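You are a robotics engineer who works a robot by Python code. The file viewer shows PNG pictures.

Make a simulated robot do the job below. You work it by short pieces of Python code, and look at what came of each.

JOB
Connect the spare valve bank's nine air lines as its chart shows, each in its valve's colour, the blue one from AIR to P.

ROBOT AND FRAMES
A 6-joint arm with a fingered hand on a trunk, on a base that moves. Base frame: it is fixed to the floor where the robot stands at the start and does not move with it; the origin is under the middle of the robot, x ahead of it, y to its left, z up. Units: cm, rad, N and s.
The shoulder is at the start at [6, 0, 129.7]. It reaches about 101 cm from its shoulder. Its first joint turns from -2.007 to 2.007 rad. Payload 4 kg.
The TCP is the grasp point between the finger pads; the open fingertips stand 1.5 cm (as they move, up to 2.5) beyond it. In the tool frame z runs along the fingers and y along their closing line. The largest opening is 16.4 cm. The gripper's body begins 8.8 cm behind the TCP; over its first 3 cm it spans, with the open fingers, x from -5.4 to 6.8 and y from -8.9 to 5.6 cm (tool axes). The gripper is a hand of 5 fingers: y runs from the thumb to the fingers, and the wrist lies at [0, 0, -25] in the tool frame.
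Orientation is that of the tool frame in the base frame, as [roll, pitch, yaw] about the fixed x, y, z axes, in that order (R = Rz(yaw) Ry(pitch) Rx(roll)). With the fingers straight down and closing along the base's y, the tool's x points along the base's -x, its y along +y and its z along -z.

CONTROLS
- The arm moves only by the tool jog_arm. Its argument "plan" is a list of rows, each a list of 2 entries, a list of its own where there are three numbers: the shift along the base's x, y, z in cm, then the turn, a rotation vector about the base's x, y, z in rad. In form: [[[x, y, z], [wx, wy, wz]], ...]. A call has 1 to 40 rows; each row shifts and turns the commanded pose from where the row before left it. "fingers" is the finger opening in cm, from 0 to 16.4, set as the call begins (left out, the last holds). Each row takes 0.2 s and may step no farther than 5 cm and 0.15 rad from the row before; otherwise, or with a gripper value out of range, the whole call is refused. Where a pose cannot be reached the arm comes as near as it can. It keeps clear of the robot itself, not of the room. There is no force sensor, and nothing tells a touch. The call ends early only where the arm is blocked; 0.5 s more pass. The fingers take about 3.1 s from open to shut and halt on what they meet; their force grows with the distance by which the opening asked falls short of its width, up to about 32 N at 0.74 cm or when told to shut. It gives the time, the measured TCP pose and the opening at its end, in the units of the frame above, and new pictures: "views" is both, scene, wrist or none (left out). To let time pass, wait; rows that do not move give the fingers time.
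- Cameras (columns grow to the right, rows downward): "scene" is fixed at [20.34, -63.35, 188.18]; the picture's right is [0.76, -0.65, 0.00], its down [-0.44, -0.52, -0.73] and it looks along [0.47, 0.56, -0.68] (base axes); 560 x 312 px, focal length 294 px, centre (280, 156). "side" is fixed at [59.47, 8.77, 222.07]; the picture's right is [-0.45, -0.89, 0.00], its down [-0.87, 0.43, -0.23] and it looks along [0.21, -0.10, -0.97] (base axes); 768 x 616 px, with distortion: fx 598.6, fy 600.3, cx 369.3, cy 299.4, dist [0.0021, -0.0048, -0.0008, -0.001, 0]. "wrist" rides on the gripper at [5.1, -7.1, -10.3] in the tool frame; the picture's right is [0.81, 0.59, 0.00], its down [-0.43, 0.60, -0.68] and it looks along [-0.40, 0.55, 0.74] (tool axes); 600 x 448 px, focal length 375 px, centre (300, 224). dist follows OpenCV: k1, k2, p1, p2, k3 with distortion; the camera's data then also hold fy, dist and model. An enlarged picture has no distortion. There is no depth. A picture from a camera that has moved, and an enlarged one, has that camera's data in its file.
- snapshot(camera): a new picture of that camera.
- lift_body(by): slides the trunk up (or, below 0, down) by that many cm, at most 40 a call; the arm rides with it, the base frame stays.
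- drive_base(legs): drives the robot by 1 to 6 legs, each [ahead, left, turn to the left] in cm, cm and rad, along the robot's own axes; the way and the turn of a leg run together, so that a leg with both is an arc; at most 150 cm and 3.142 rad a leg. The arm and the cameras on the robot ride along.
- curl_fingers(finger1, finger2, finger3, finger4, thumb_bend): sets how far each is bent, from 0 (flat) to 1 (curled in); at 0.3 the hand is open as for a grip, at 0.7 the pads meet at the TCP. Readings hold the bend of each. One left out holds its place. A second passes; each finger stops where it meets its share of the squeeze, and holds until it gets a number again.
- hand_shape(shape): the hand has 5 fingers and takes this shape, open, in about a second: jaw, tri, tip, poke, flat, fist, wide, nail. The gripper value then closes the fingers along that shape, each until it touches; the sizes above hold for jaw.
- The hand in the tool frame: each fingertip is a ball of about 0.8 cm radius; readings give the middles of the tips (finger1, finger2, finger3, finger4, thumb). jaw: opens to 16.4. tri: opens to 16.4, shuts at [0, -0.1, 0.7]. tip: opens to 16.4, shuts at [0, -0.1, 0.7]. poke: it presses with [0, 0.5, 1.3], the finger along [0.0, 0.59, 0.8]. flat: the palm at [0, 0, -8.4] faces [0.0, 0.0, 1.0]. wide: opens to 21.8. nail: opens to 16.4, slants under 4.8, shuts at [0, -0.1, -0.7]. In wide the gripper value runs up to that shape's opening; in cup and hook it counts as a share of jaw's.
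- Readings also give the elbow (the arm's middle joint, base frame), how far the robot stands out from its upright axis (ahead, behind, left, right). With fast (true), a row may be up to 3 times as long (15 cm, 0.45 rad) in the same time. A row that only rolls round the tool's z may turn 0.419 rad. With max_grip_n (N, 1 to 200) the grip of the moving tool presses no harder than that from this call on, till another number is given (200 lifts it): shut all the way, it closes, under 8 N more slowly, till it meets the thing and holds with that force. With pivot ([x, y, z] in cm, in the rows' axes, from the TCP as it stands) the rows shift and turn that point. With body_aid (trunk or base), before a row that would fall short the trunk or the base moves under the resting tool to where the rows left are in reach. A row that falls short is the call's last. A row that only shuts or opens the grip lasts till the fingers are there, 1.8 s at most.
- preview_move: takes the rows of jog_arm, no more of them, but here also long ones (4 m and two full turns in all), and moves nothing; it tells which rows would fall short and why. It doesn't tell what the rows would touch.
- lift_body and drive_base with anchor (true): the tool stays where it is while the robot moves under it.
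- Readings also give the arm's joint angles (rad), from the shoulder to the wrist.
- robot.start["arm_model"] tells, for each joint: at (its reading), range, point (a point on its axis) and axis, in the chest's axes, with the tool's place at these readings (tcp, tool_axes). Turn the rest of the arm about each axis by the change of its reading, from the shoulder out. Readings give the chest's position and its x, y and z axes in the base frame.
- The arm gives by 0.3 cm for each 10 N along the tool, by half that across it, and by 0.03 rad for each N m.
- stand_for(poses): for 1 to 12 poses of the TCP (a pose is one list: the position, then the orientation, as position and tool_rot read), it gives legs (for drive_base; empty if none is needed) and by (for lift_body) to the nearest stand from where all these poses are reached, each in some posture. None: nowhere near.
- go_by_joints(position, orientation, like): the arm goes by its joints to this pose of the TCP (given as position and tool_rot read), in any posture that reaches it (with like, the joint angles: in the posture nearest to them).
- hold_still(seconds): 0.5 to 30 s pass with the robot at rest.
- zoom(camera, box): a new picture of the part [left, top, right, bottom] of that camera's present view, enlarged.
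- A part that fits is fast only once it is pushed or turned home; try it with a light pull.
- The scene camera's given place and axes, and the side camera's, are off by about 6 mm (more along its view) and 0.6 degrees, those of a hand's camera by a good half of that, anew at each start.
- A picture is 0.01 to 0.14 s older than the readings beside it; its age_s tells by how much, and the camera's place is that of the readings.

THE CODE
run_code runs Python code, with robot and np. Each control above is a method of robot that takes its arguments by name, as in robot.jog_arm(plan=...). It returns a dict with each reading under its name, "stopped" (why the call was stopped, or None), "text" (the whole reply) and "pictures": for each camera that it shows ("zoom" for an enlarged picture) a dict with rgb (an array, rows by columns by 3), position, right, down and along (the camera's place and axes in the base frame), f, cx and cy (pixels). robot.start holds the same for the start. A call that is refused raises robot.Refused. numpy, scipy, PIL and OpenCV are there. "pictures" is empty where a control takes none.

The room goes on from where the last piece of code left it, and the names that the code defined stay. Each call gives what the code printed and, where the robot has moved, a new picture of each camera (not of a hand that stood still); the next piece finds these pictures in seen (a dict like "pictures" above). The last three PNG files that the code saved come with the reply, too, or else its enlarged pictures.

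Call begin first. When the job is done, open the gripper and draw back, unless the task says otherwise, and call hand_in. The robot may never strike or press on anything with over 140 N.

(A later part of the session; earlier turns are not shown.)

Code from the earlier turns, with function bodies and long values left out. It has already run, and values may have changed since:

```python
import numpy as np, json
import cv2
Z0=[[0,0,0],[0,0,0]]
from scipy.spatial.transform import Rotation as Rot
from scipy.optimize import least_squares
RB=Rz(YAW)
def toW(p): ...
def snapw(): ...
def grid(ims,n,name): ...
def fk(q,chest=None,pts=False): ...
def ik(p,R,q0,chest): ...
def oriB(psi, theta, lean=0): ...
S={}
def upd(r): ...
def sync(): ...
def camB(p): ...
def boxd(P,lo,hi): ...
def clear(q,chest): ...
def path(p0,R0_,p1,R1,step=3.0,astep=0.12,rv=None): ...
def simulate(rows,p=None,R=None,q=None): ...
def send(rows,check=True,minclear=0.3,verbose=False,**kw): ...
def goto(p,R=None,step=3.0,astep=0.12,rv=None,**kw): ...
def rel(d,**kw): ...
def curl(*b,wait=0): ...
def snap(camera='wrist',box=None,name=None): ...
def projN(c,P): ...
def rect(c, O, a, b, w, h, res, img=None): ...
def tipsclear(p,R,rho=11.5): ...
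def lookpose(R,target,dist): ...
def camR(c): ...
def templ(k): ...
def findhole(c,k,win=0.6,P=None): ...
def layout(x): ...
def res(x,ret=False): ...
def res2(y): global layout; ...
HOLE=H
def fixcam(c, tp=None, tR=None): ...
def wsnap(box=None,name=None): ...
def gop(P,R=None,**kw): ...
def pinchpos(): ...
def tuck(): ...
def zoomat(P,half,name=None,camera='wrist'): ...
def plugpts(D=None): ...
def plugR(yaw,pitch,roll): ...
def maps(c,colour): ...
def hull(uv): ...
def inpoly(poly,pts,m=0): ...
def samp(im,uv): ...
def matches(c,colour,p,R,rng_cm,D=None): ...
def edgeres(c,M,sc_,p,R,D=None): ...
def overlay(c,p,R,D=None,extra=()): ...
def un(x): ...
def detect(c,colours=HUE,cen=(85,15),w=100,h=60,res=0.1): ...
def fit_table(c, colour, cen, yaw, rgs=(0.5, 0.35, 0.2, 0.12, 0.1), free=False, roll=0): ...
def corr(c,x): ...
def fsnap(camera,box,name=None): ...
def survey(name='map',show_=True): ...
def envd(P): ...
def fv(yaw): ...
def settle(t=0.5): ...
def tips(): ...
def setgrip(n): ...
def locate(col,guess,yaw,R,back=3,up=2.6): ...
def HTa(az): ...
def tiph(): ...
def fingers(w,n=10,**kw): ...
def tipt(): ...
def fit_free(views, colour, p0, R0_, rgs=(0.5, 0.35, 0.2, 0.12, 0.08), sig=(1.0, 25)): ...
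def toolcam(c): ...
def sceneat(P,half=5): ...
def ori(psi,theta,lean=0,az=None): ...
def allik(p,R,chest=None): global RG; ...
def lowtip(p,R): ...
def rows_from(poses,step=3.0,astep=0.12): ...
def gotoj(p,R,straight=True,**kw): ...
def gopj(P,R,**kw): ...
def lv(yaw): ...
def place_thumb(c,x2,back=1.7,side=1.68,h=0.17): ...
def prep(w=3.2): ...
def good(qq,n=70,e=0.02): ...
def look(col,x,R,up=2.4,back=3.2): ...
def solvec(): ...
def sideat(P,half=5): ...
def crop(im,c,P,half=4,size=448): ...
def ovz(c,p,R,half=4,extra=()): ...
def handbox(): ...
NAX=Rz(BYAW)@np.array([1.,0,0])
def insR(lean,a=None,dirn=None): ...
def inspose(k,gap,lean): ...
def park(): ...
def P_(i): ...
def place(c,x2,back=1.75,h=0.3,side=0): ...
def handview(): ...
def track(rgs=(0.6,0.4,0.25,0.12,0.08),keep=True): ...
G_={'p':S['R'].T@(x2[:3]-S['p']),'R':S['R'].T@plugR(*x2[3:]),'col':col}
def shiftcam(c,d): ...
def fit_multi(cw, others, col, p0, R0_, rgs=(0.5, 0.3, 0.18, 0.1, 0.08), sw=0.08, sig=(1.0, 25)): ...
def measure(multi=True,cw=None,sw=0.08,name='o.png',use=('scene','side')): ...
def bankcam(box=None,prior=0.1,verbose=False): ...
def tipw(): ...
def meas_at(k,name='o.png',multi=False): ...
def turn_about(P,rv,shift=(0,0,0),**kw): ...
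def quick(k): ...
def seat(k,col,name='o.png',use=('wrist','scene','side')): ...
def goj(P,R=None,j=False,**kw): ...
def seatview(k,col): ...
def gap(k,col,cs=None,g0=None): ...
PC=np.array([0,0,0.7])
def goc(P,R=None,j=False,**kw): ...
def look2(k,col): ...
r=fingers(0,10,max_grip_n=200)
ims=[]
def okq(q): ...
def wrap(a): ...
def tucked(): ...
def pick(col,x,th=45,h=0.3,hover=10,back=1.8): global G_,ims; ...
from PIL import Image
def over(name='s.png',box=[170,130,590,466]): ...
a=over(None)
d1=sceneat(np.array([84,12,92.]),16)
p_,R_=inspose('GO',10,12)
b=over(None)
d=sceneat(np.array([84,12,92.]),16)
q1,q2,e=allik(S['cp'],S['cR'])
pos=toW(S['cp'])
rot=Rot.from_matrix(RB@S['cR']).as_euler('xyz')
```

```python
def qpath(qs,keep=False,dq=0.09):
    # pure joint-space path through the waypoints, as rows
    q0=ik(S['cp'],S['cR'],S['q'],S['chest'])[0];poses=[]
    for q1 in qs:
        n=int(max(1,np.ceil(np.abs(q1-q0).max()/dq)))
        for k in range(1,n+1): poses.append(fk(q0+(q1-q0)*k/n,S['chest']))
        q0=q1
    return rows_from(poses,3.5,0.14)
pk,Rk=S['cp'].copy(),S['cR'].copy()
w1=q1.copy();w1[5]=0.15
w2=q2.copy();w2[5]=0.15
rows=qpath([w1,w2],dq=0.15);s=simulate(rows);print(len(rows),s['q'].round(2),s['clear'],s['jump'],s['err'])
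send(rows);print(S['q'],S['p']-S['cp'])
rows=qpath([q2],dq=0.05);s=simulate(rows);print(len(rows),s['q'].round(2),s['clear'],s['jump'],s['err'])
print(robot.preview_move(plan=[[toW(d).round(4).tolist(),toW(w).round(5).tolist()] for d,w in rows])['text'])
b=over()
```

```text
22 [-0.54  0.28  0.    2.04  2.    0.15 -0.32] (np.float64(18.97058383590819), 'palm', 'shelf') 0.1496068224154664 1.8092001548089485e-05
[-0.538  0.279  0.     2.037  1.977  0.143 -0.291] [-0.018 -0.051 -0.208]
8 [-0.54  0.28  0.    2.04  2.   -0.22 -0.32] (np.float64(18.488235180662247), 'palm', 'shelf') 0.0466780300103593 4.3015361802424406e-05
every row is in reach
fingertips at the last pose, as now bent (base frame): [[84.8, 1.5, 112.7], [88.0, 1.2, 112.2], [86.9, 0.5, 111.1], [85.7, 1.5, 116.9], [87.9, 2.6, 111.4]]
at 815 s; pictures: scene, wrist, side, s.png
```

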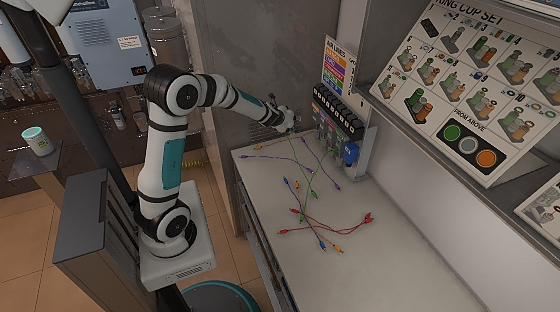

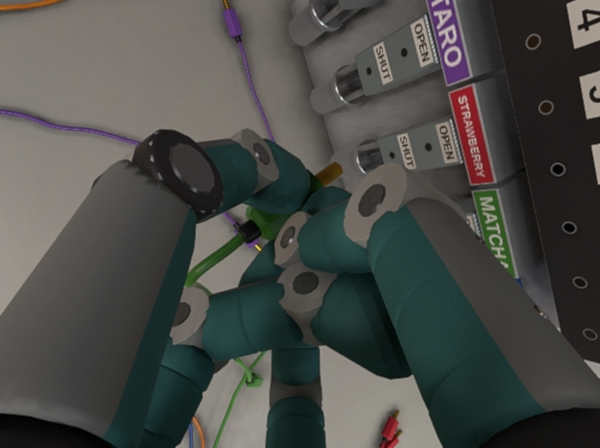

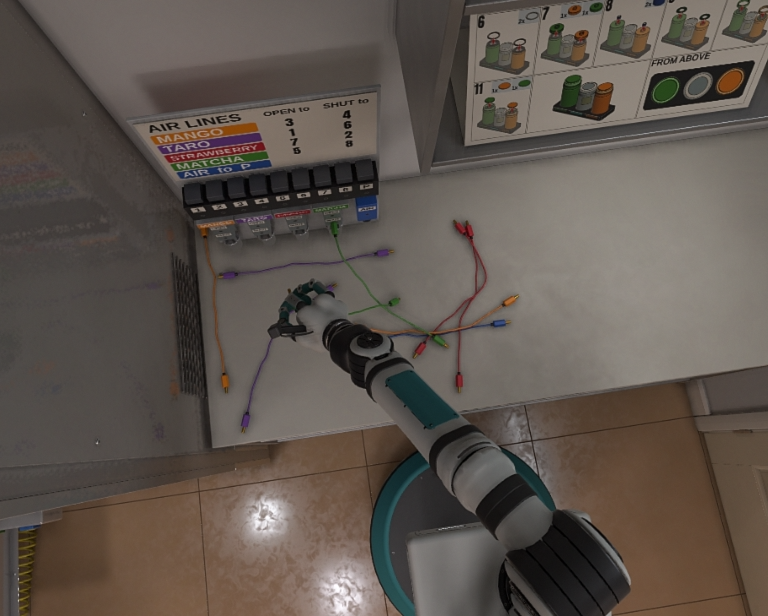

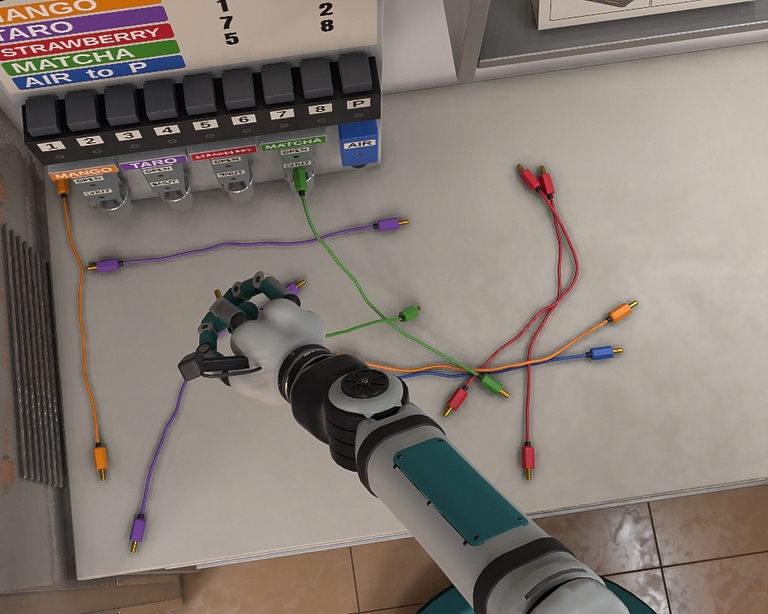

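```python
send(rows);print(S['q'],S['p']-S['cp'])
rel([1,0,-1]);print(S['q'],S['p']-S['cp'])
b=over(None);d=sceneat(np.array([84,12,92.]),16)
grid([b,d['rgb']],2,'s.png')
```

```text
[-0.536  0.279  0.     2.033  2.047 -0.223 -0.36 ] [ 0.068 -0.001 -0.251]
[-0.524  0.318  0.     2.012  1.991 -0.209 -0.309] [-0.005 -0.033 -0.181]
at 818 s; pictures: scene, wrist, side, s.png
```

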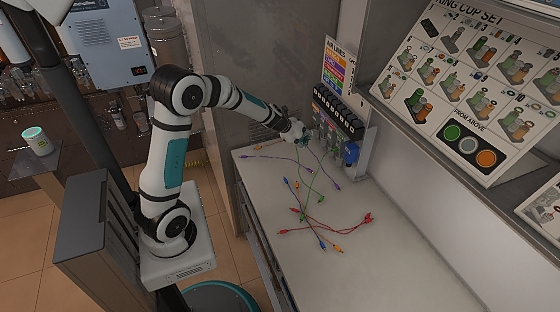

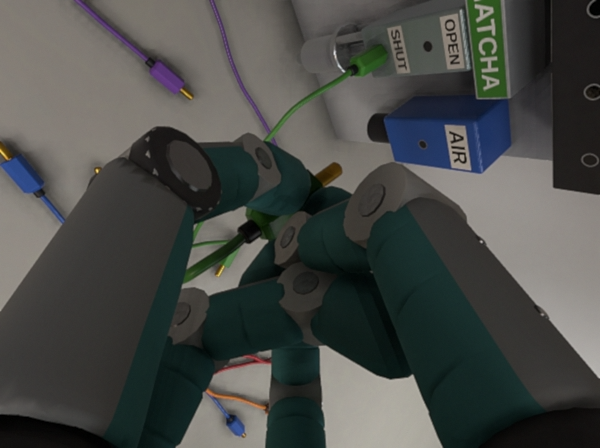

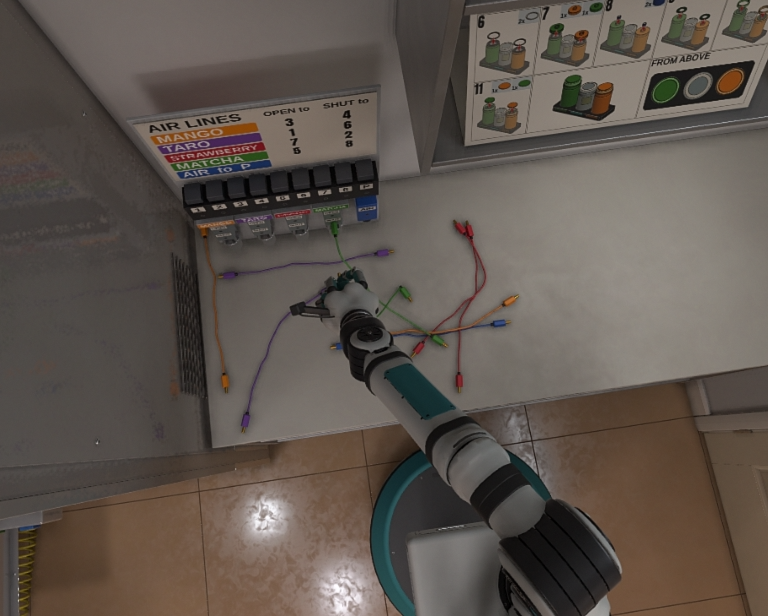

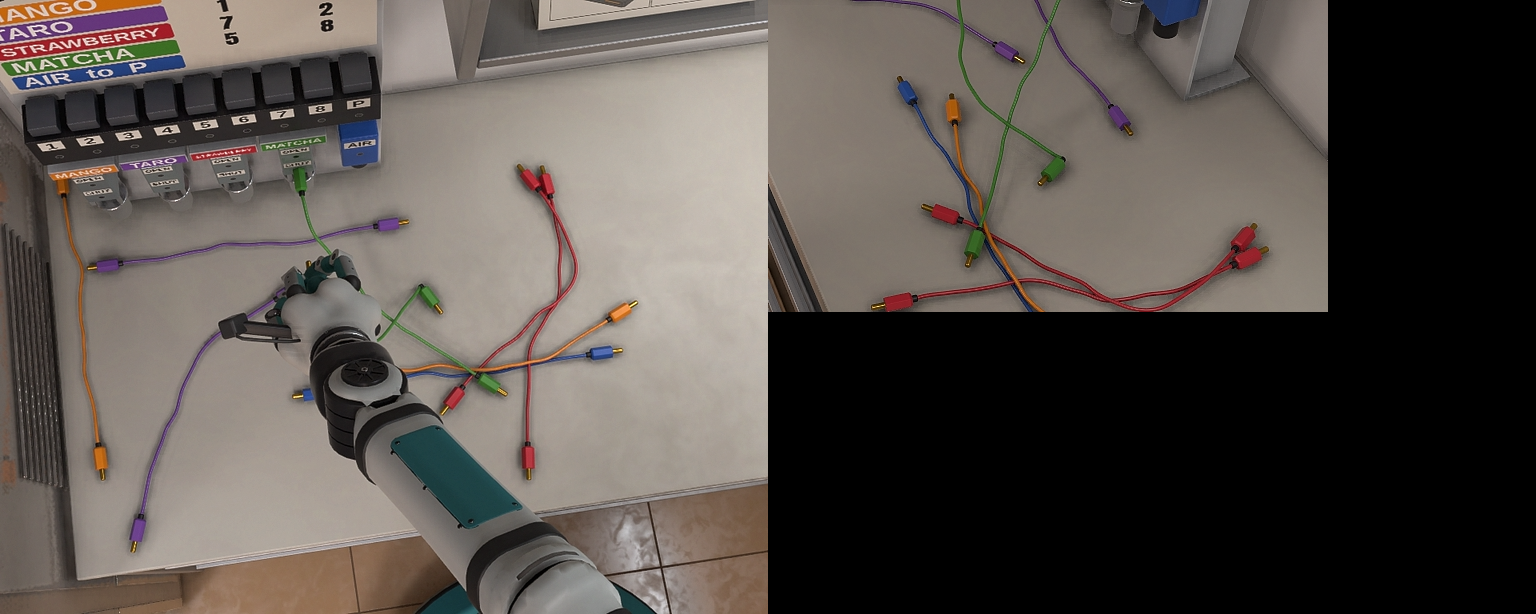

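```python
def pickq(p,R,q0=None,chest=None):
    q0=S['q'] if q0 is None else q0
    q1,q2,e=allik(p,R,chest)
    if e>1e-3: return None
    c=[q for q in (q1,q2) if okq(q)]
    if not c: return None
    cost=lambda q:np.abs(q-q0)[4:].max()+abs((q-q0)[4]+(q-q0)[6])+2*max(0,abs(q[6])-2.0)+2*max(0,abs(q[4])-2.5)
    return min(c,key=cost)
def jrows(p,R,q1,straight):
    q0=ik(S['cp'],S['cR'],S['q'],S['chest'])[0]
    p0,R0_=fk(q0,S['chest']);dR=Rot.from_matrix(S['cR']@R0_.T).as_rotvec()
    n=int(max(2,np.ceil(np.abs(q1-q0).max()/0.11),np.ceil(np.linalg.norm(p-S['cp'])/2.6)));poses=[];dv=0
    for k in range(1,n+1):
        t=k/n;pk,Rk=fk(q0+(q1-q0)*t,S['chest']);ps=S['cp']+(p-S['cp'])*t;pk=pk+(S['cp']-p0)*(1-t);dv=max(dv,np.linalg.norm(ps-pk))
        poses.append((ps if straight else pk,Rot.from_rotvec(dR*(1-t)).as_matrix()@Rk))
    poses[-1]=(p,R)
    return rows_from(poses,3.5,0.14),poses,dv
def gotoj(p,R,spin=False,tipmin=1.0,**kw):
    p=np.array(p,float);q1=pickq(p,R)
    if q1 is None: raise RuntimeError('no ik %s'%(allik(p,R),))
    dq=q1-S['q']
    if abs(dq[4]+dq[6])>2.6 and not spin: raise RuntimeError('would spin %s -> %s'%(S['q'].round(2),q1.round(2)))
    rows,poses,dv=jrows(p,R,q1,True);s=simulate(rows)
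    if s['jump']>0.45 or s['err']>2e-3 or np.abs(s['q']-q1).max()>0.1:
        rows,poses,dv=jrows(p,R,q1,False);s=simulate(rows)
        print('joint path, off the line by',round(dv,1))
        assert np.abs(s['q']-q1).max()<0.15,'ends elsewhere %s %s'%(s['q'],q1)
    T=np.array(S['r']['fingertips']);tc=lambda pp,RR:min(envd(pp+RR@t)[0] for t in T)
    lo=min(tc(*x) for x in poses);assert lo>min(tipmin+0.8,tc(S['cp'],S['cR'])-0.05,tc(p,R)-0.05),'tips too near %.1f'%lo
    return send(rows,**kw)
def axerr(): return np.degrees(np.cross(G_['Rw'][:,0],NAX))
def align(k,lean):
    p_,R_=inspose(k,4,lean);gotoj(p_,R_);settle()
    e=meas_at(k,multi=True);assert np.abs(e[1:]).max()<1.5 and abs(e[0]+4)<1.2
    turn_about(tipw(),np.radians(axerr())*0.8,shift=[-1.6-e[0],-e[1],-e[2]],step=1.0,astep=0.04);settle()
    e=meas_at(k);assert np.abs(e[1:]).max()<0.6 and abs(e[0]+1.6)<0.5
    turn_about(tipw(),np.radians(axerr())*0.8,shift=[-0.5-e[0],-e[1],-e[2]],step=0.5,astep=0.03);settle()
    e=meas_at(k);print('axis err',axerr().round(1),S['q']);return e
p_,R_=inspose('GO',8,12);gotoj(p_,R_);settle();measure()
e=align('GO',12)
```

```text
measure: face [ 91.19  28.98 103.58] axis [ 0.998 -0.043 -0.049] | hand [0.43 0.56 1.76] [0.71 0.12 0.69] alpha 46 [58, 43, 34] [-0.06  0.02 -0.03]
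holes ['GO', 'GO'] [-0. -0. -0.] 0.0
measure: face [ 95.36  28.94 103.5 ] axis [ 1.    -0.014 -0.017] | hand [0.46 0.46 1.62] [0.7  0.14 0.7 ] alpha 46 [57, 46, 33] [-0.    0.   -0.08]
  tip-hole [-4.05 -0.02 -0.08]
holes ['GO', 'GO'] [-0.04  0.02 -0.05] 0.1
measure: face [ 97.73  28.92 103.57] axis [ 1.    -0.001 -0.003] | hand [0.45 0.45 1.62] [0.7  0.13 0.7 ] alpha 45 [57, 39, 31] [-0.    0.   -0.07]
  tip-hole [-1.67 -0.01  0.01]
holes ['GO', 'GO'] [-0.09  0.02 -0.11] 0.3
measure: face [ 98.89  28.92 103.56] axis [ 1.    -0.02   0.004] | hand [0.45 0.47 1.68] [0.7  0.15 0.69] alpha 46 [57, 34, 30] [-0.    0.   -0.04]
  tip-hole [-0.51 -0.04  0.01]
axis err [-0.   0.2  1.4] [-0.414  0.691  0.     1.62   1.857 -0.138 -0.346]
at 824 s; pictures: scene, wrist, side, o.png
```

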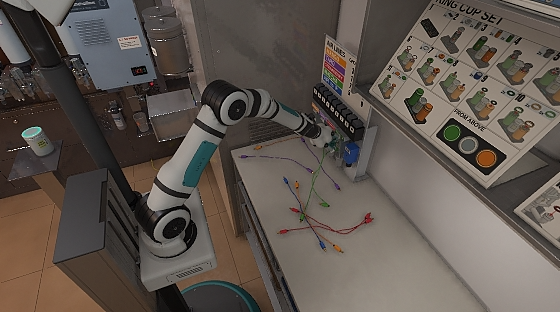

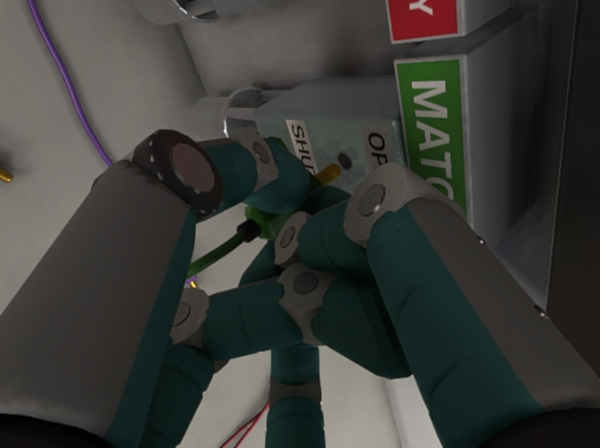

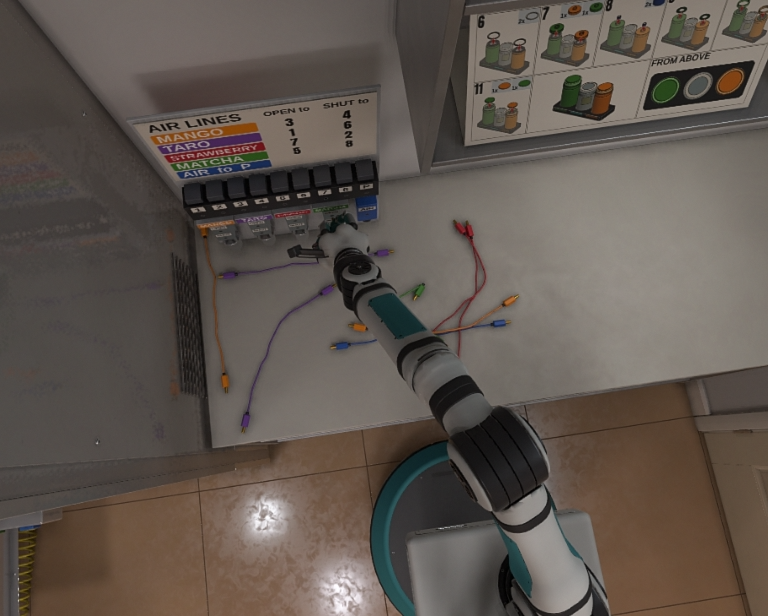

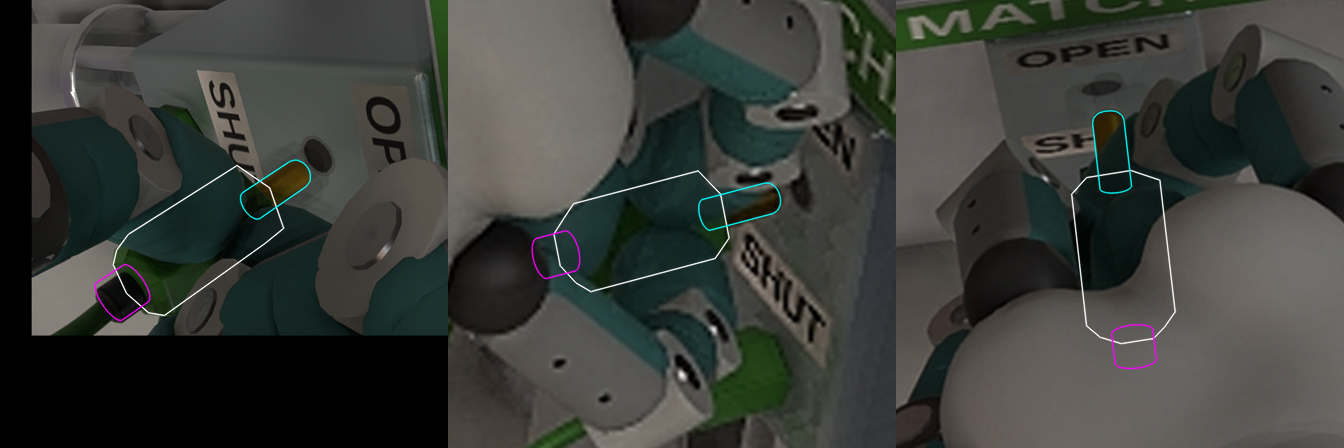

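```python
def pushin(k,e,depths=(0.3,0.65,0.95)):
    global ims
    ims=[];d=e[0];rel([0,-e[1],-e[2]]);dev0=None
    for t in depths:
        rel(NAX*(t-d),step=0.2);settle(0.5);d=t;quick(k)
    grid(ims,len(ims),'o.png')
print((S['p']-S['cp']).round(2),tiph())
pushin('GO',e)
```

```text
[-0.06 -0.09  0.  ] f1[-1.2, 0.9, -2.77] f2[0.72, 0.41, -0.32] f3[-0.56, 1.51, -0.1] f4[2.14, -0.08, -5.41] th[-0.24, -0.73, 0.18]
  hand depth [0.4  0.1  0.08] dev [ 0.04 -0.01 -0.03] f1[-1.2, 0.9, -2.77] f2[0.72, 0.41, -0.32] f3[-0.65, 1.63, -0.09] f4[2.14, -0.08, -5.41] th[-0.24, -0.73, 0.18]
  hand depth [0.67 0.1  0.02] dev [-0.04 -0.01 -0.09] f1[-1.2, 0.9, -2.77] f2[0.54, 0.4, -0.26] f3[-0.67, 1.5, -0.07] f4[2.14, -0.08, -5.41] th[-0.24, -0.73, 0.18]
  hand depth [0.98 0.09 0.02] dev [-0.03 -0.02 -0.09] f1[-1.2, 0.9, -2.77] f2[0.53, 0.26, -0.42] f3[-0.67, 1.5, -0.07] f4[2.14, -0.08, -5.41] th[-0.29, -0.75, 0.25]
at 829 s; pictures: scene, wrist, side, o.png
```

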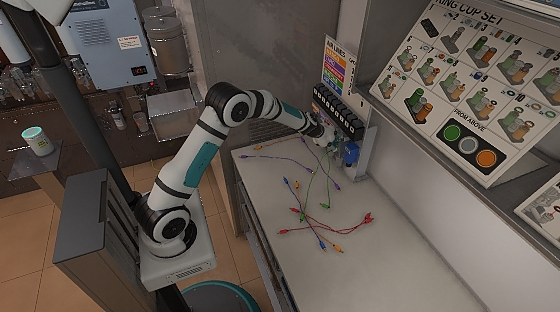

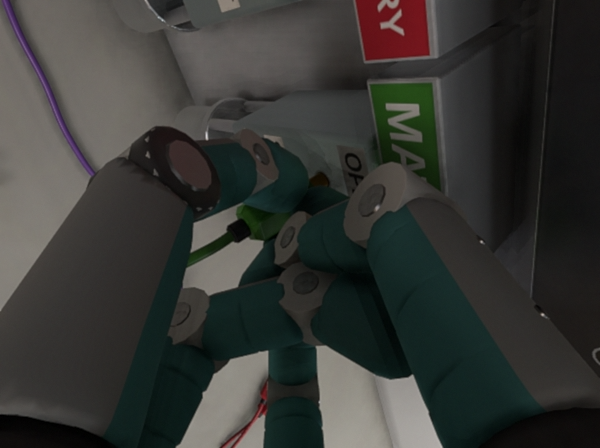

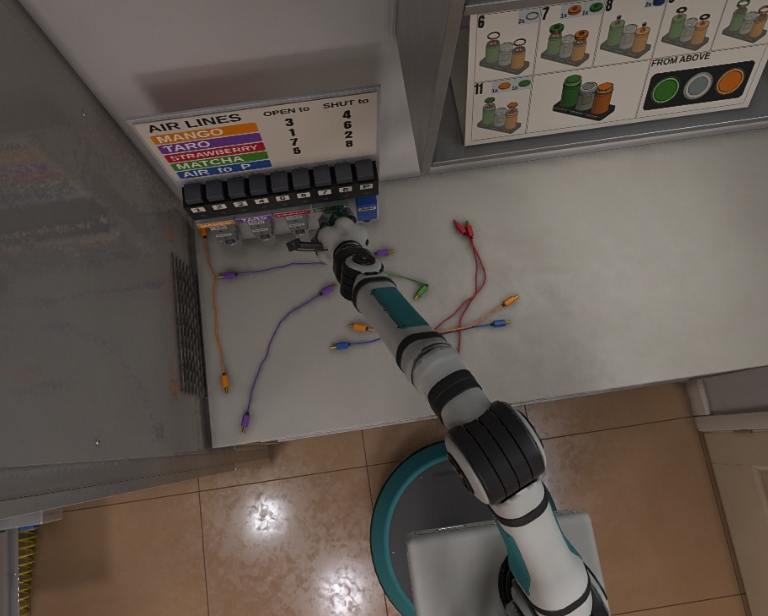

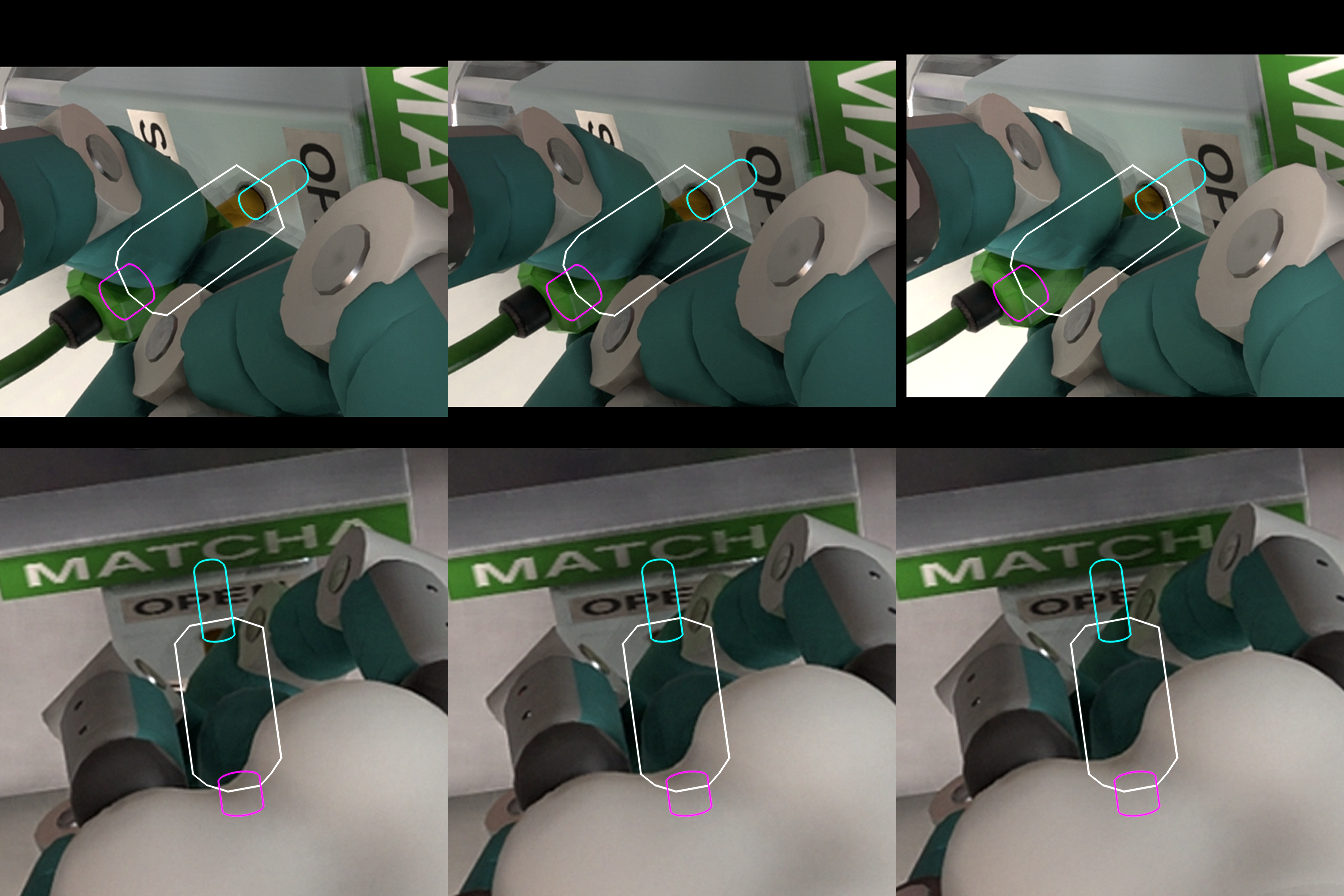

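```python
def depthfit(k,col,cw=None,g0s=(0.3,0.6,0.9),extra=()):
    cw=cw or bankcam()[0]
    cs=[cw]+list(extra);best=[]
    Rw=cw['tR']@G_['R'];y=Rw[:,1];roll0=np.degrees(np.arctan2(y[2],y[1]))
    un=lambda x:(HOLE[k]-x[0]*plugR(x[1],x[2],0)[:,0],plugR(x[1],x[2],x[3]))
    for roll in (roll0,roll0+20,roll0-20):
      for g in g0s:
        x=np.array([g,0,0,roll],float)
        for rg in (0.35,0.2,0.1):
            p,R=un(x);Ms=[matches(c,col,p,R,rg) for c in cs]
            f=lambda x:np.concatenate([edgeres(c,M,s_,*un(x))/0.03 for c,(M,s_) in zip(cs,Ms) if len(M)]+[x[1:3]/3.0,[(x[3]-roll)/15]])
            so=least_squares(f,x,loss='cauchy',f_scale=rg/0.1,max_nfev=25);x=so.x
        best.append((int((np.abs(so.fun[:-3])<1).sum()),x,un(x)))
    best.sort(key=lambda b:-b[0]);n,x,(p,R)=best[0]
    S['dim']=[np.clip(ovz(c,p,R,3.5)*1.7,0,255).astype('u1') for c in cs]
    return round(x[0],2),n,x[1:].round(1)
print(depthfit('GO','green',extra=[sceneat(HOLE['GO']-1.5*NAX,3)]))
grid(S['dim'],2,'o.png')
```

```text
no holes
(np.float64(1.2), 32, array([-1.4,  2.1, -3.5]))
at 829 s; pictures: o.png
```

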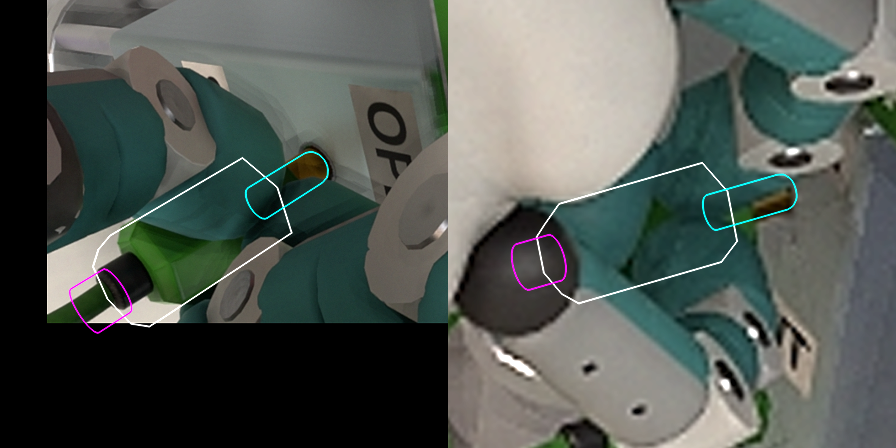

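```python
def collar(k,cw,gs=np.arange(-0.2,1.5,0.03),show=False):
    # darkness profile along the socket axis as seen by camera cw: returns gap estimate from the collar's dark band
    im=cv2.GaussianBlur(cw['rgb'].astype('f4'),(0,0),1.5);out=[]
    for g in gs:
        best=-9
        for dl in (-0.15,-0.075,0,0.075,0.15):
            v=HOLE[k]-cw['position'];side=np.cross(NAX,v);side/=np.linalg.norm(side)
            def val(t,o):
                P=HOLE[k]-NAX*(g+t)+side*(o+dl);u=projN(cw,P)[0]
                if not(1<u[0]<im.shape[1]-2 and 1<u[1]<im.shape[0]-2): return np.nan
                return im[int(round(u[1])),int(round(u[0]))].max()
            ins=np.nanmean([np.log(val(t,o)+8) for t in (3.05,3.2,3.35) for o in (-0.28,0.28)])
            ou=np.nanmean([np.log(val(t,o)+8) for t in (3.7,3.85) for o in (-0.3,0.3)]+[np.log(val(t,o)+8) for t in (2.3,2.45) for o in (-0.25,0.25)])
            best=max(best,ou-ins)
        out.append(best)
    out=np.array(out);i=int(np.nanargmax(out));return round(gs[i],2),round(out[i],2)
cw=wsnap([205,110,425,274]);g=collar('GO',cw);print(g)
Rw=cw['tR']@G_['R'];Rw=Rot.from_rotvec(np.cross(Rw[:,0],NAX)).as_matrix()@Rw
Image.fromarray(np.clip(ovz(cw,HOLE['GO']-g[0]*NAX,Rw,3.5)*1.7,0,255).astype('u1')).save('o.png')
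```

```text
(np.float64(0.43), np.float64(0.82))
at 829 s; pictures: o.png
```

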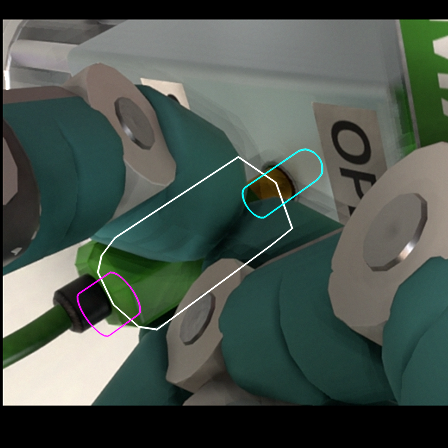

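```python
ims=[]
rel([0,-0.2,0],step=0.1);settle();quick('GO')
rel([0.2,0,0],step=0.1);settle();quick('GO')
rel([0.2,0,0],step=0.1);settle();quick('GO')
ims=[i[:448] for i in ims]+[np.clip(ovz(sceneat(HOLE['GO'],3),HOLE['GO'],Rw,4)*1.7,0,255).astype('u1')]
grid(ims,4,'o.png')
```

```text
hand depth [ 1.01 -0.1   0.06] dev [-0.   -0.01 -0.05] f1[-1.2, 0.9, -2.77] f2[0.53, 0.26, -0.42] f3[-0.67, 1.5, -0.07] f4[2.14, -0.08, -5.41] th[-0.34, -0.83, 0.23]
  hand depth [ 1.18 -0.11  0.  ] dev [-0.03 -0.02 -0.11] f1[-1.2, 0.9, -2.77] f2[0.53, 0.26, -0.42] f3[-0.67, 1.5, -0.07] f4[2.14, -0.08, -5.41] th[-0.36, -0.73, 0.28]
  hand depth [ 1.29 -0.05  0.04] dev [-0.13  0.04 -0.06] f1[-1.2, 0.9, -2.77] f2[0.53, 0.26, -0.42] f3[-0.67, 1.5, -0.07] f4[2.14, -0.08, -5.41] th[-0.3, -0.96, 0.25]
at 833 s; pictures: scene, wrist, side, o.png
```

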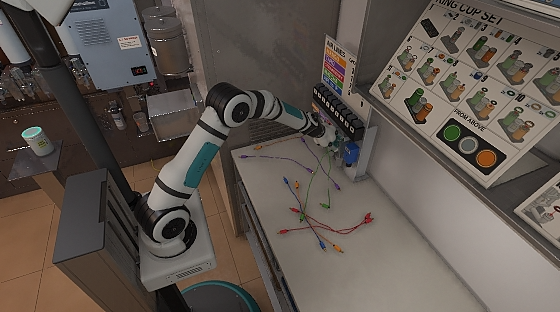

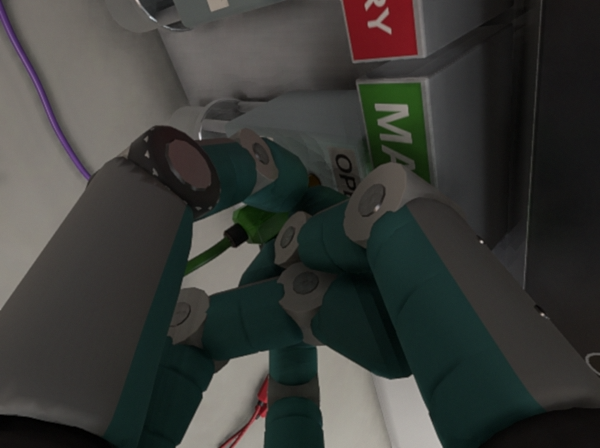

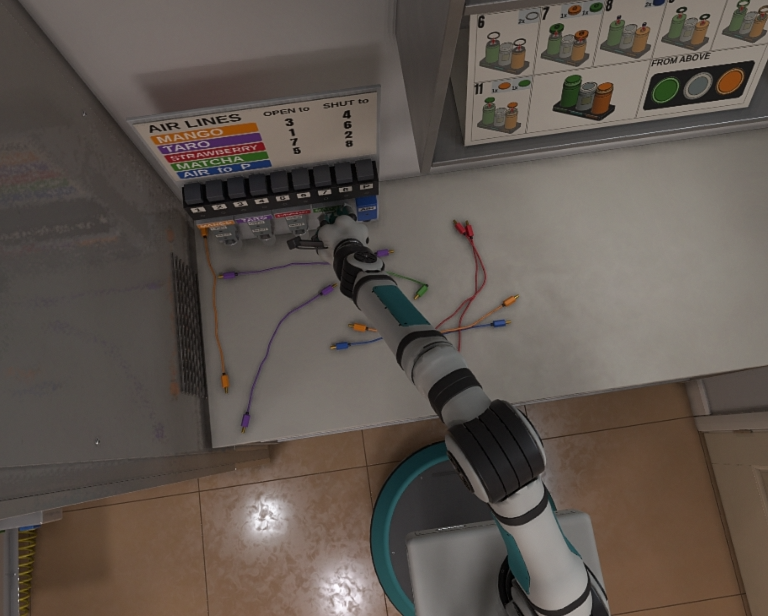

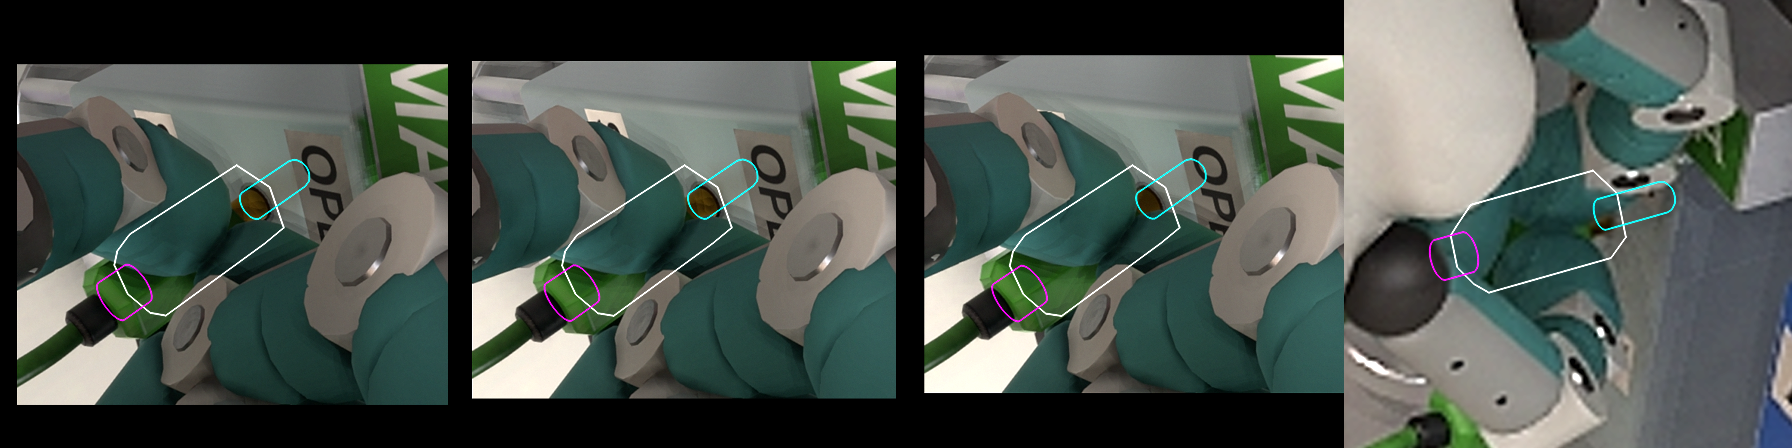

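```python
def letgo():
    setgrip(8);curl(None,.6,.6,None,.6,wait=.5);print(tiph(),(S['p']-S['cp']).round(2))
    rel([-2,0,2],step=0.7);rel([-3,-1,3],step=1.5);rel([-7,0,2])
rel([-0.1,0,0]);letgo()
k='GO';cs=[sideat(HOLE[k]-1.5*NAX,3),sceneat(HOLE[k]-1.5*NAX,3)]
print(gap(k,'green',cs,0.5));Image.fromarray(S['gapim']).save('o.png')
```

```text
f1[-1.2, 0.9, -2.77] f2[0.53, 0.33, -0.37] f3[-0.93, 2.87, 0.36] f4[2.14, -0.08, -5.41] th[-0.86, -2.72, 0.48] [ 0.01 -0.12 -0.19]
(np.float64(0.67), 122, array([ 1.6,  4.2, 14.1]))
at 839 s; pictures: scene, wrist, side, o.png
```

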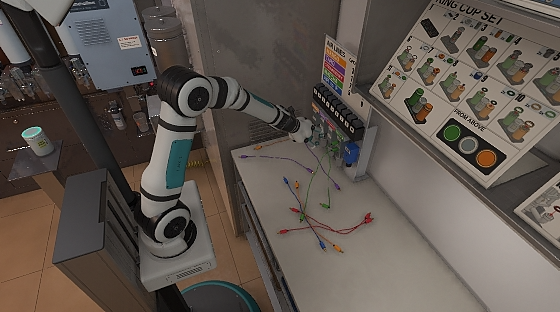

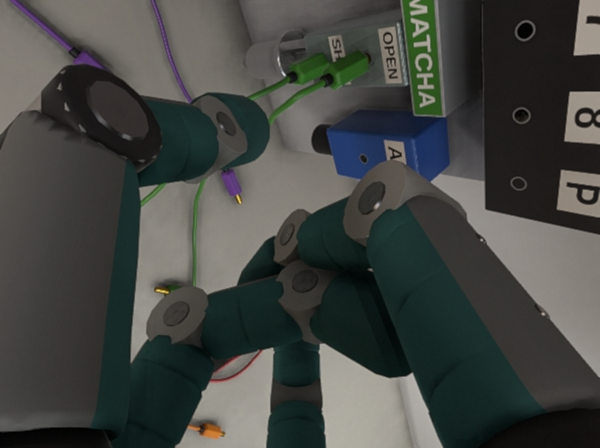

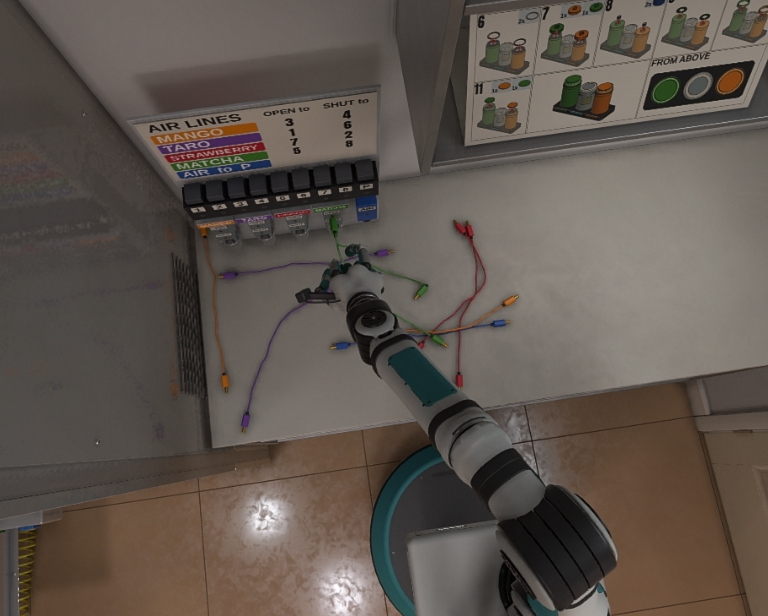

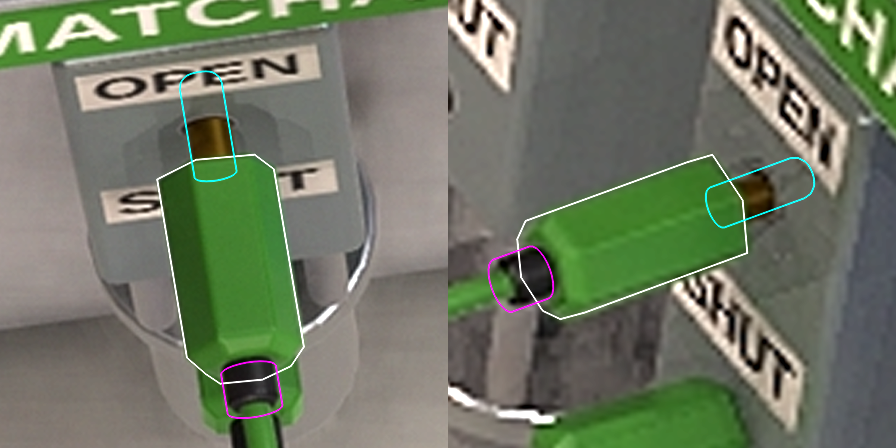

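```python
def jawhand(w=4.0):
    assert tipsclear(S['p'],S['R'],12.5)>2.0,'too near for finger reset'
    setgrip(200);curl(.45,.45,.45,.45,.45,wait=1.5);upd(robot.hand_shape(shape='jaw'));fingers(w,14)
def ringpos():
    cw,sw=bankcam();T=np.array(S['r']['fingertips']);return cw['tp']+cw['tR']@T.mean(0),cw
def seat1(k,g,R=None,via=((-10,0,6),(-6,0,4))):
    R=ori(0,86,0,az=342) if R is None else R
    goc(HOLE[k]+via[0],R,j=True)
    for v in via[1:]: goc(HOLE[k]+v,step=1.5)
    goc(HOLE[k]+[-5.2-(g-0.45),0,0],step=1.0);settle()
    cw,sw=bankcam(verbose=True);e=cw['tp']+cw['tR']@PC-HOLE[k];print('ring',e.round(2),S['q'])
    rel([0,-e[1],-e[2]]);rel([-(g+1.95)-e[0],0,0],step=0.6);settle()
    cw,sw=bankcam(verbose=True);e=cw['tp']+cw['tR']@PC-HOLE[k];print('ring',e.round(2),(S['p']-S['cp']).round(2),tipt())
    return e,cw
def views3(k,g=0,cw=None,h=4.5):
    cw=cw or wsnap([170,70,470,294]);cs=[cw,sceneat(HOLE[k]-1.5*NAX,h),sideat(HOLE[k]-1.5*NAX,h)]
    return [np.clip(ovz(c,HOLE[k]-g*NAX,plugR(0,0,15),h)*1.6,0,255).astype('u1') for c in cs]
print(tipsclear(S['p'],S['R'],12.5),tiph());jawhand();print(tipt())
e,cw=seat1('GO',0.67);grid(views3('GO',0.67),3,'o.png')
```

```text
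5.451098084510804 f1[-1.2, 0.9, -2.77] f2[2.34, 1.64, 0.62] f3[-0.94, 2.68, 0.63] f4[2.14, -0.08, -5.41] th[-0.84, -2.69, 0.59]
f1[2.61, -0.76, 0.6] f2[1.78, 2.35, 0.62] f3[-1.66, 2.16, 0.72] f4[-2.73, -0.94, 0.75] th[-0.04, -2.82, 0.68]
no holes
ring [-5.46 -0.05 -0.18] [-0.562  0.906  0.     1.801  0.623 -1.133  1.637]
no holes
ring [-2.59 -0.02  0.06] [ 0.03 -0.03 -0.23] f1[2.61, -0.76, 0.6] f2[1.78, 2.35, 0.62] f3[-1.66, 2.16, 0.72] f4[-2.75, -0.86, 0.64] th[-0.04, -2.82, 0.68]
at 858 s; pictures: scene, wrist, side, o.png
```

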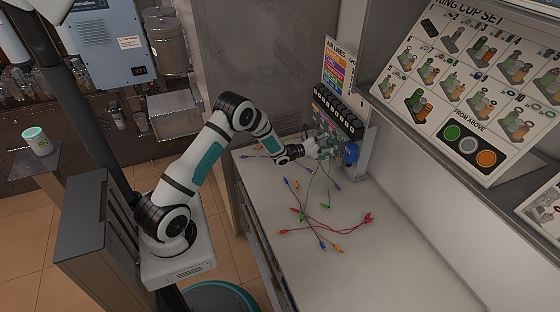

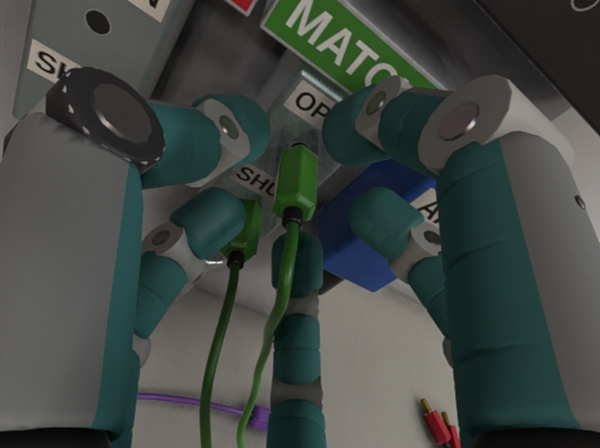

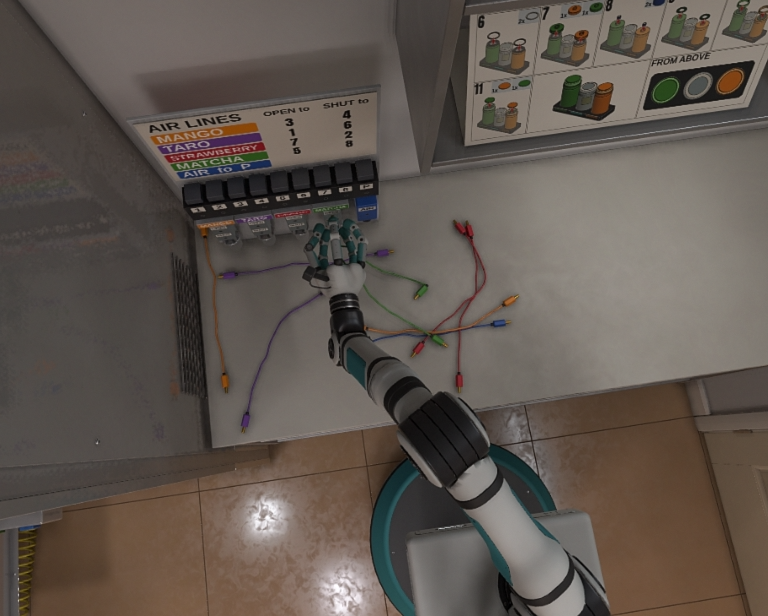

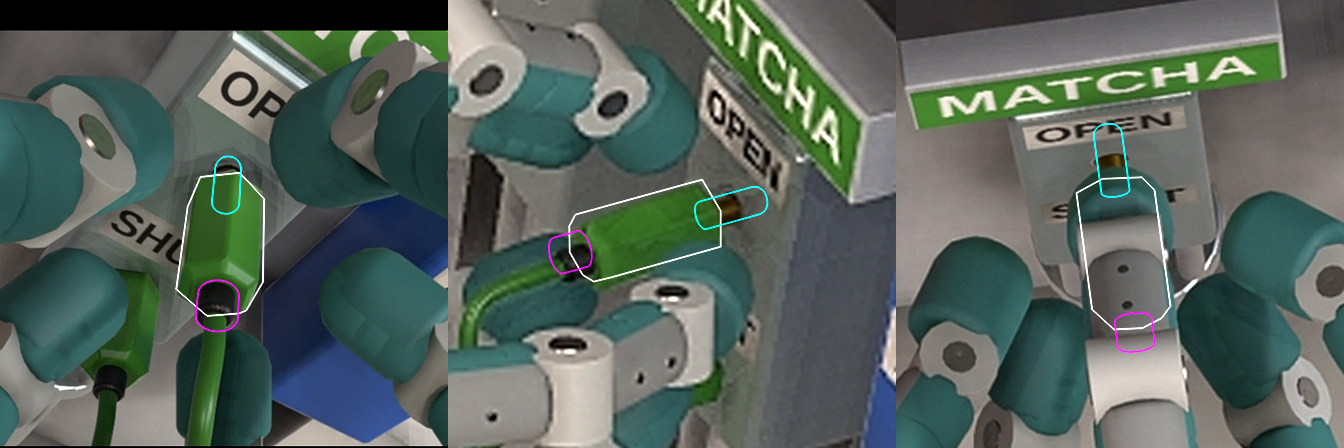

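```python
def seat2(k,g,over=0.55):
    fingers(0,10,max_grip_n=200);print('closed',S['r']['opening'] if 'opening' in S['r'] else '',tipt(),(S['p']-S['cp']).round(2))
    T=np.array(S['r']['fingertips']);rho=np.hypot(T[:,0],T[:,1]);assert 1.2<rho.mean()<1.9,'grip %s'%rho
    ring=lambda:(S['p']+S['R']@PC-HOLE[k])[0]
    r0=ring();d0=(S['p']-S['cp'])[0];n=int(np.ceil((g+over)/0.25));out=[]
    for i in range(n):
        rel(NAX*(g+over)/n);settle();out.append((round(ring()-r0,2),round((S['p']-S['cp'])[0]-d0,2)))
        if out[-1][1]<-0.85: break
    print('push (moved, give)',[(float(a),float(b)) for a,b in out])
    rel(NAX*out[-1][1]);settle();r1=ring()-r0;rel(-NAX*0.2);settle();r2=ring()-r0;rel(NAX*0.15);settle()
    print('rest %.2f pulled %.2f back %.2f'%(r1,r2,ring()-r0))
    fingers(4.0,8)
def seat3(k,col,via=((-3,0,0),(-1,0,4),(-6,0,4))):
    for v in via: rel(v,step=1.5)
    cs=[sideat(HOLE[k]-1.5*NAX,3),sceneat(HOLE[k]-1.5*NAX,3)];g=gap(k,col,cs);print('gap',k,g)
    Image.fromarray(S['gapim']).save('o.png');return g[0]
seat2('GO',0.67);g=seat3('GO','green')
```

```text
closed  f1[1.02, -0.19, 0.49] f2[0.56, 0.9, 0.61] f3[-0.69, 1.01, 0.54] f4[-1.3, -0.38, 0.57] th[0.02, -1.13, 0.41] [ 0.08  0.01 -0.11]
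Traceback (most recent call last):
  File "code95", line 17, in <module>
    seat2('GO',0.67);g=seat3('GO','green')
    ~~~~~^^^^^^^^^^^
  File "code95", line 3, in seat2
    T=np.array(S['r']['fingertips']);rho=np.hypot(T[:,0],T[:,1]);assert 1.2<rho.mean()<1.9,'grip %s'%rho
                                                                        ^^^^^^^^^^^^^^^^^^
AssertionError: grip [1.038 1.06  1.223 1.354 1.13 ]
at 861 s; pictures: scene, wrist, side
```

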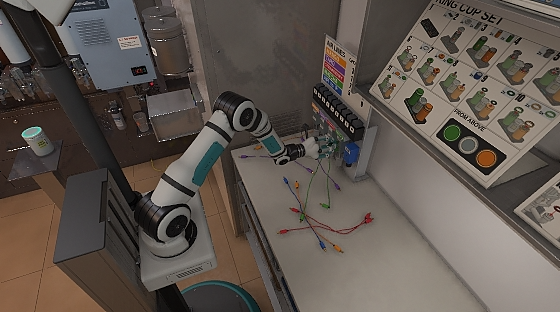

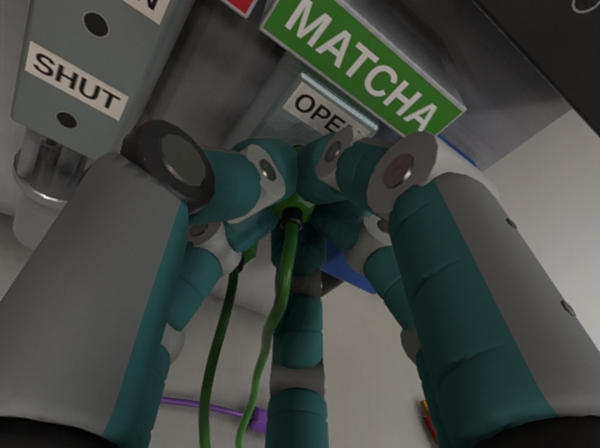

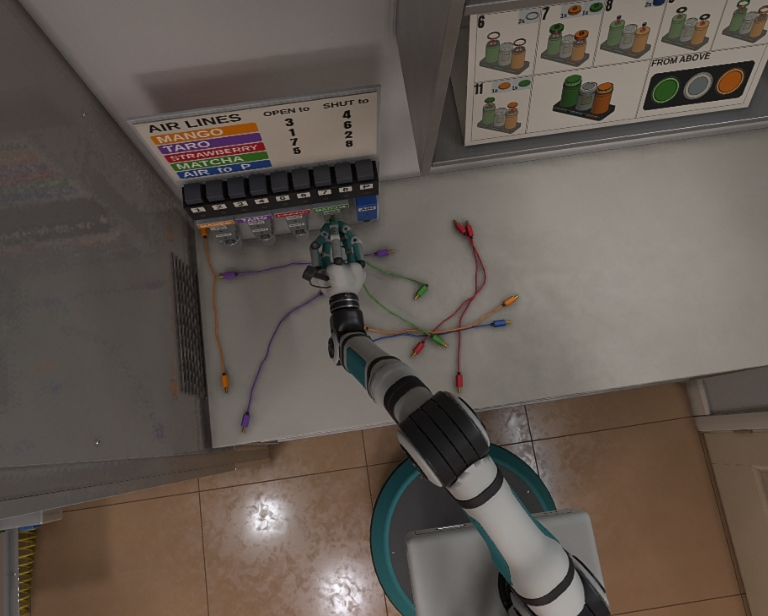

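```python
def seat2(k,g,over=0.55,close=True):
    if close: fingers(0,10,max_grip_n=200)
    T=np.array(S['r']['fingertips']);rho=np.hypot(T[:,0],T[:,1]);print('closed',rho.round(2),(S['p']-S['cp']).round(2));assert 0.98<rho.mean()<1.7 and rho.max()<1.9,'grip %s'%rho
    ring=lambda:(S['p']+S['R']@PC-HOLE[k])[0]
    r0=ring();d0=(S['p']-S['cp'])[0];n=int(np.ceil((g+over)/0.25));out=[]
    for i in range(n):
        rel(NAX*(g+over)/n);settle();out.append((round(ring()-r0,2),round((S['p']-S['cp'])[0]-d0,2)))
        if out[-1][1]<-0.85: break
    print('push (moved, give)',[(float(a),float(b)) for a,b in out])
    rel(NAX*out[-1][1]);settle();r1=ring()-r0;rel(-NAX*0.2);settle();r2=ring()-r0;rel(NAX*0.15);settle()
    print('rest %.2f pulled %.2f back %.2f'%(r1,r2,ring()-r0))
    fingers(4.0,8)
seat2('GO',0.67,close=False);g=seat3('GO','green')
```

```text
closed [1.04 1.06 1.22 1.35 1.13] [ 0.08  0.01 -0.11]
at [ 97.78  28.94 103.49] dev [-0.48 -0.04 -0.29] [-0.001  0.006 -0.   ] q [-0.53  0.94  0.    1.7   0.61 -1.07  1.61] None
at [ 98.01  28.87 103.59] dev [-0.5  -0.11 -0.19] [-0.001  0.006 -0.   ] q [-0.53  0.95  0.    1.7   0.6  -1.07  1.61] None
at [ 98.23  28.99 103.52] dev [-0.52  0.   -0.26] [-0.002  0.008 -0.001] q [-0.53  0.95  0.    1.69  0.61 -1.06  1.61] None
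push (moved, give) [(0.03, -0.22), (0.09, -0.4), (0.17, -0.56), (0.4, -0.58), (0.64, -0.57)]
rest 0.61 pulled 0.59 back 0.60
gap GO (np.float64(0.05), 129, array([-1.3,  0.6, 17.8]))
at 875 s; pictures: scene, wrist, side, o.png
```

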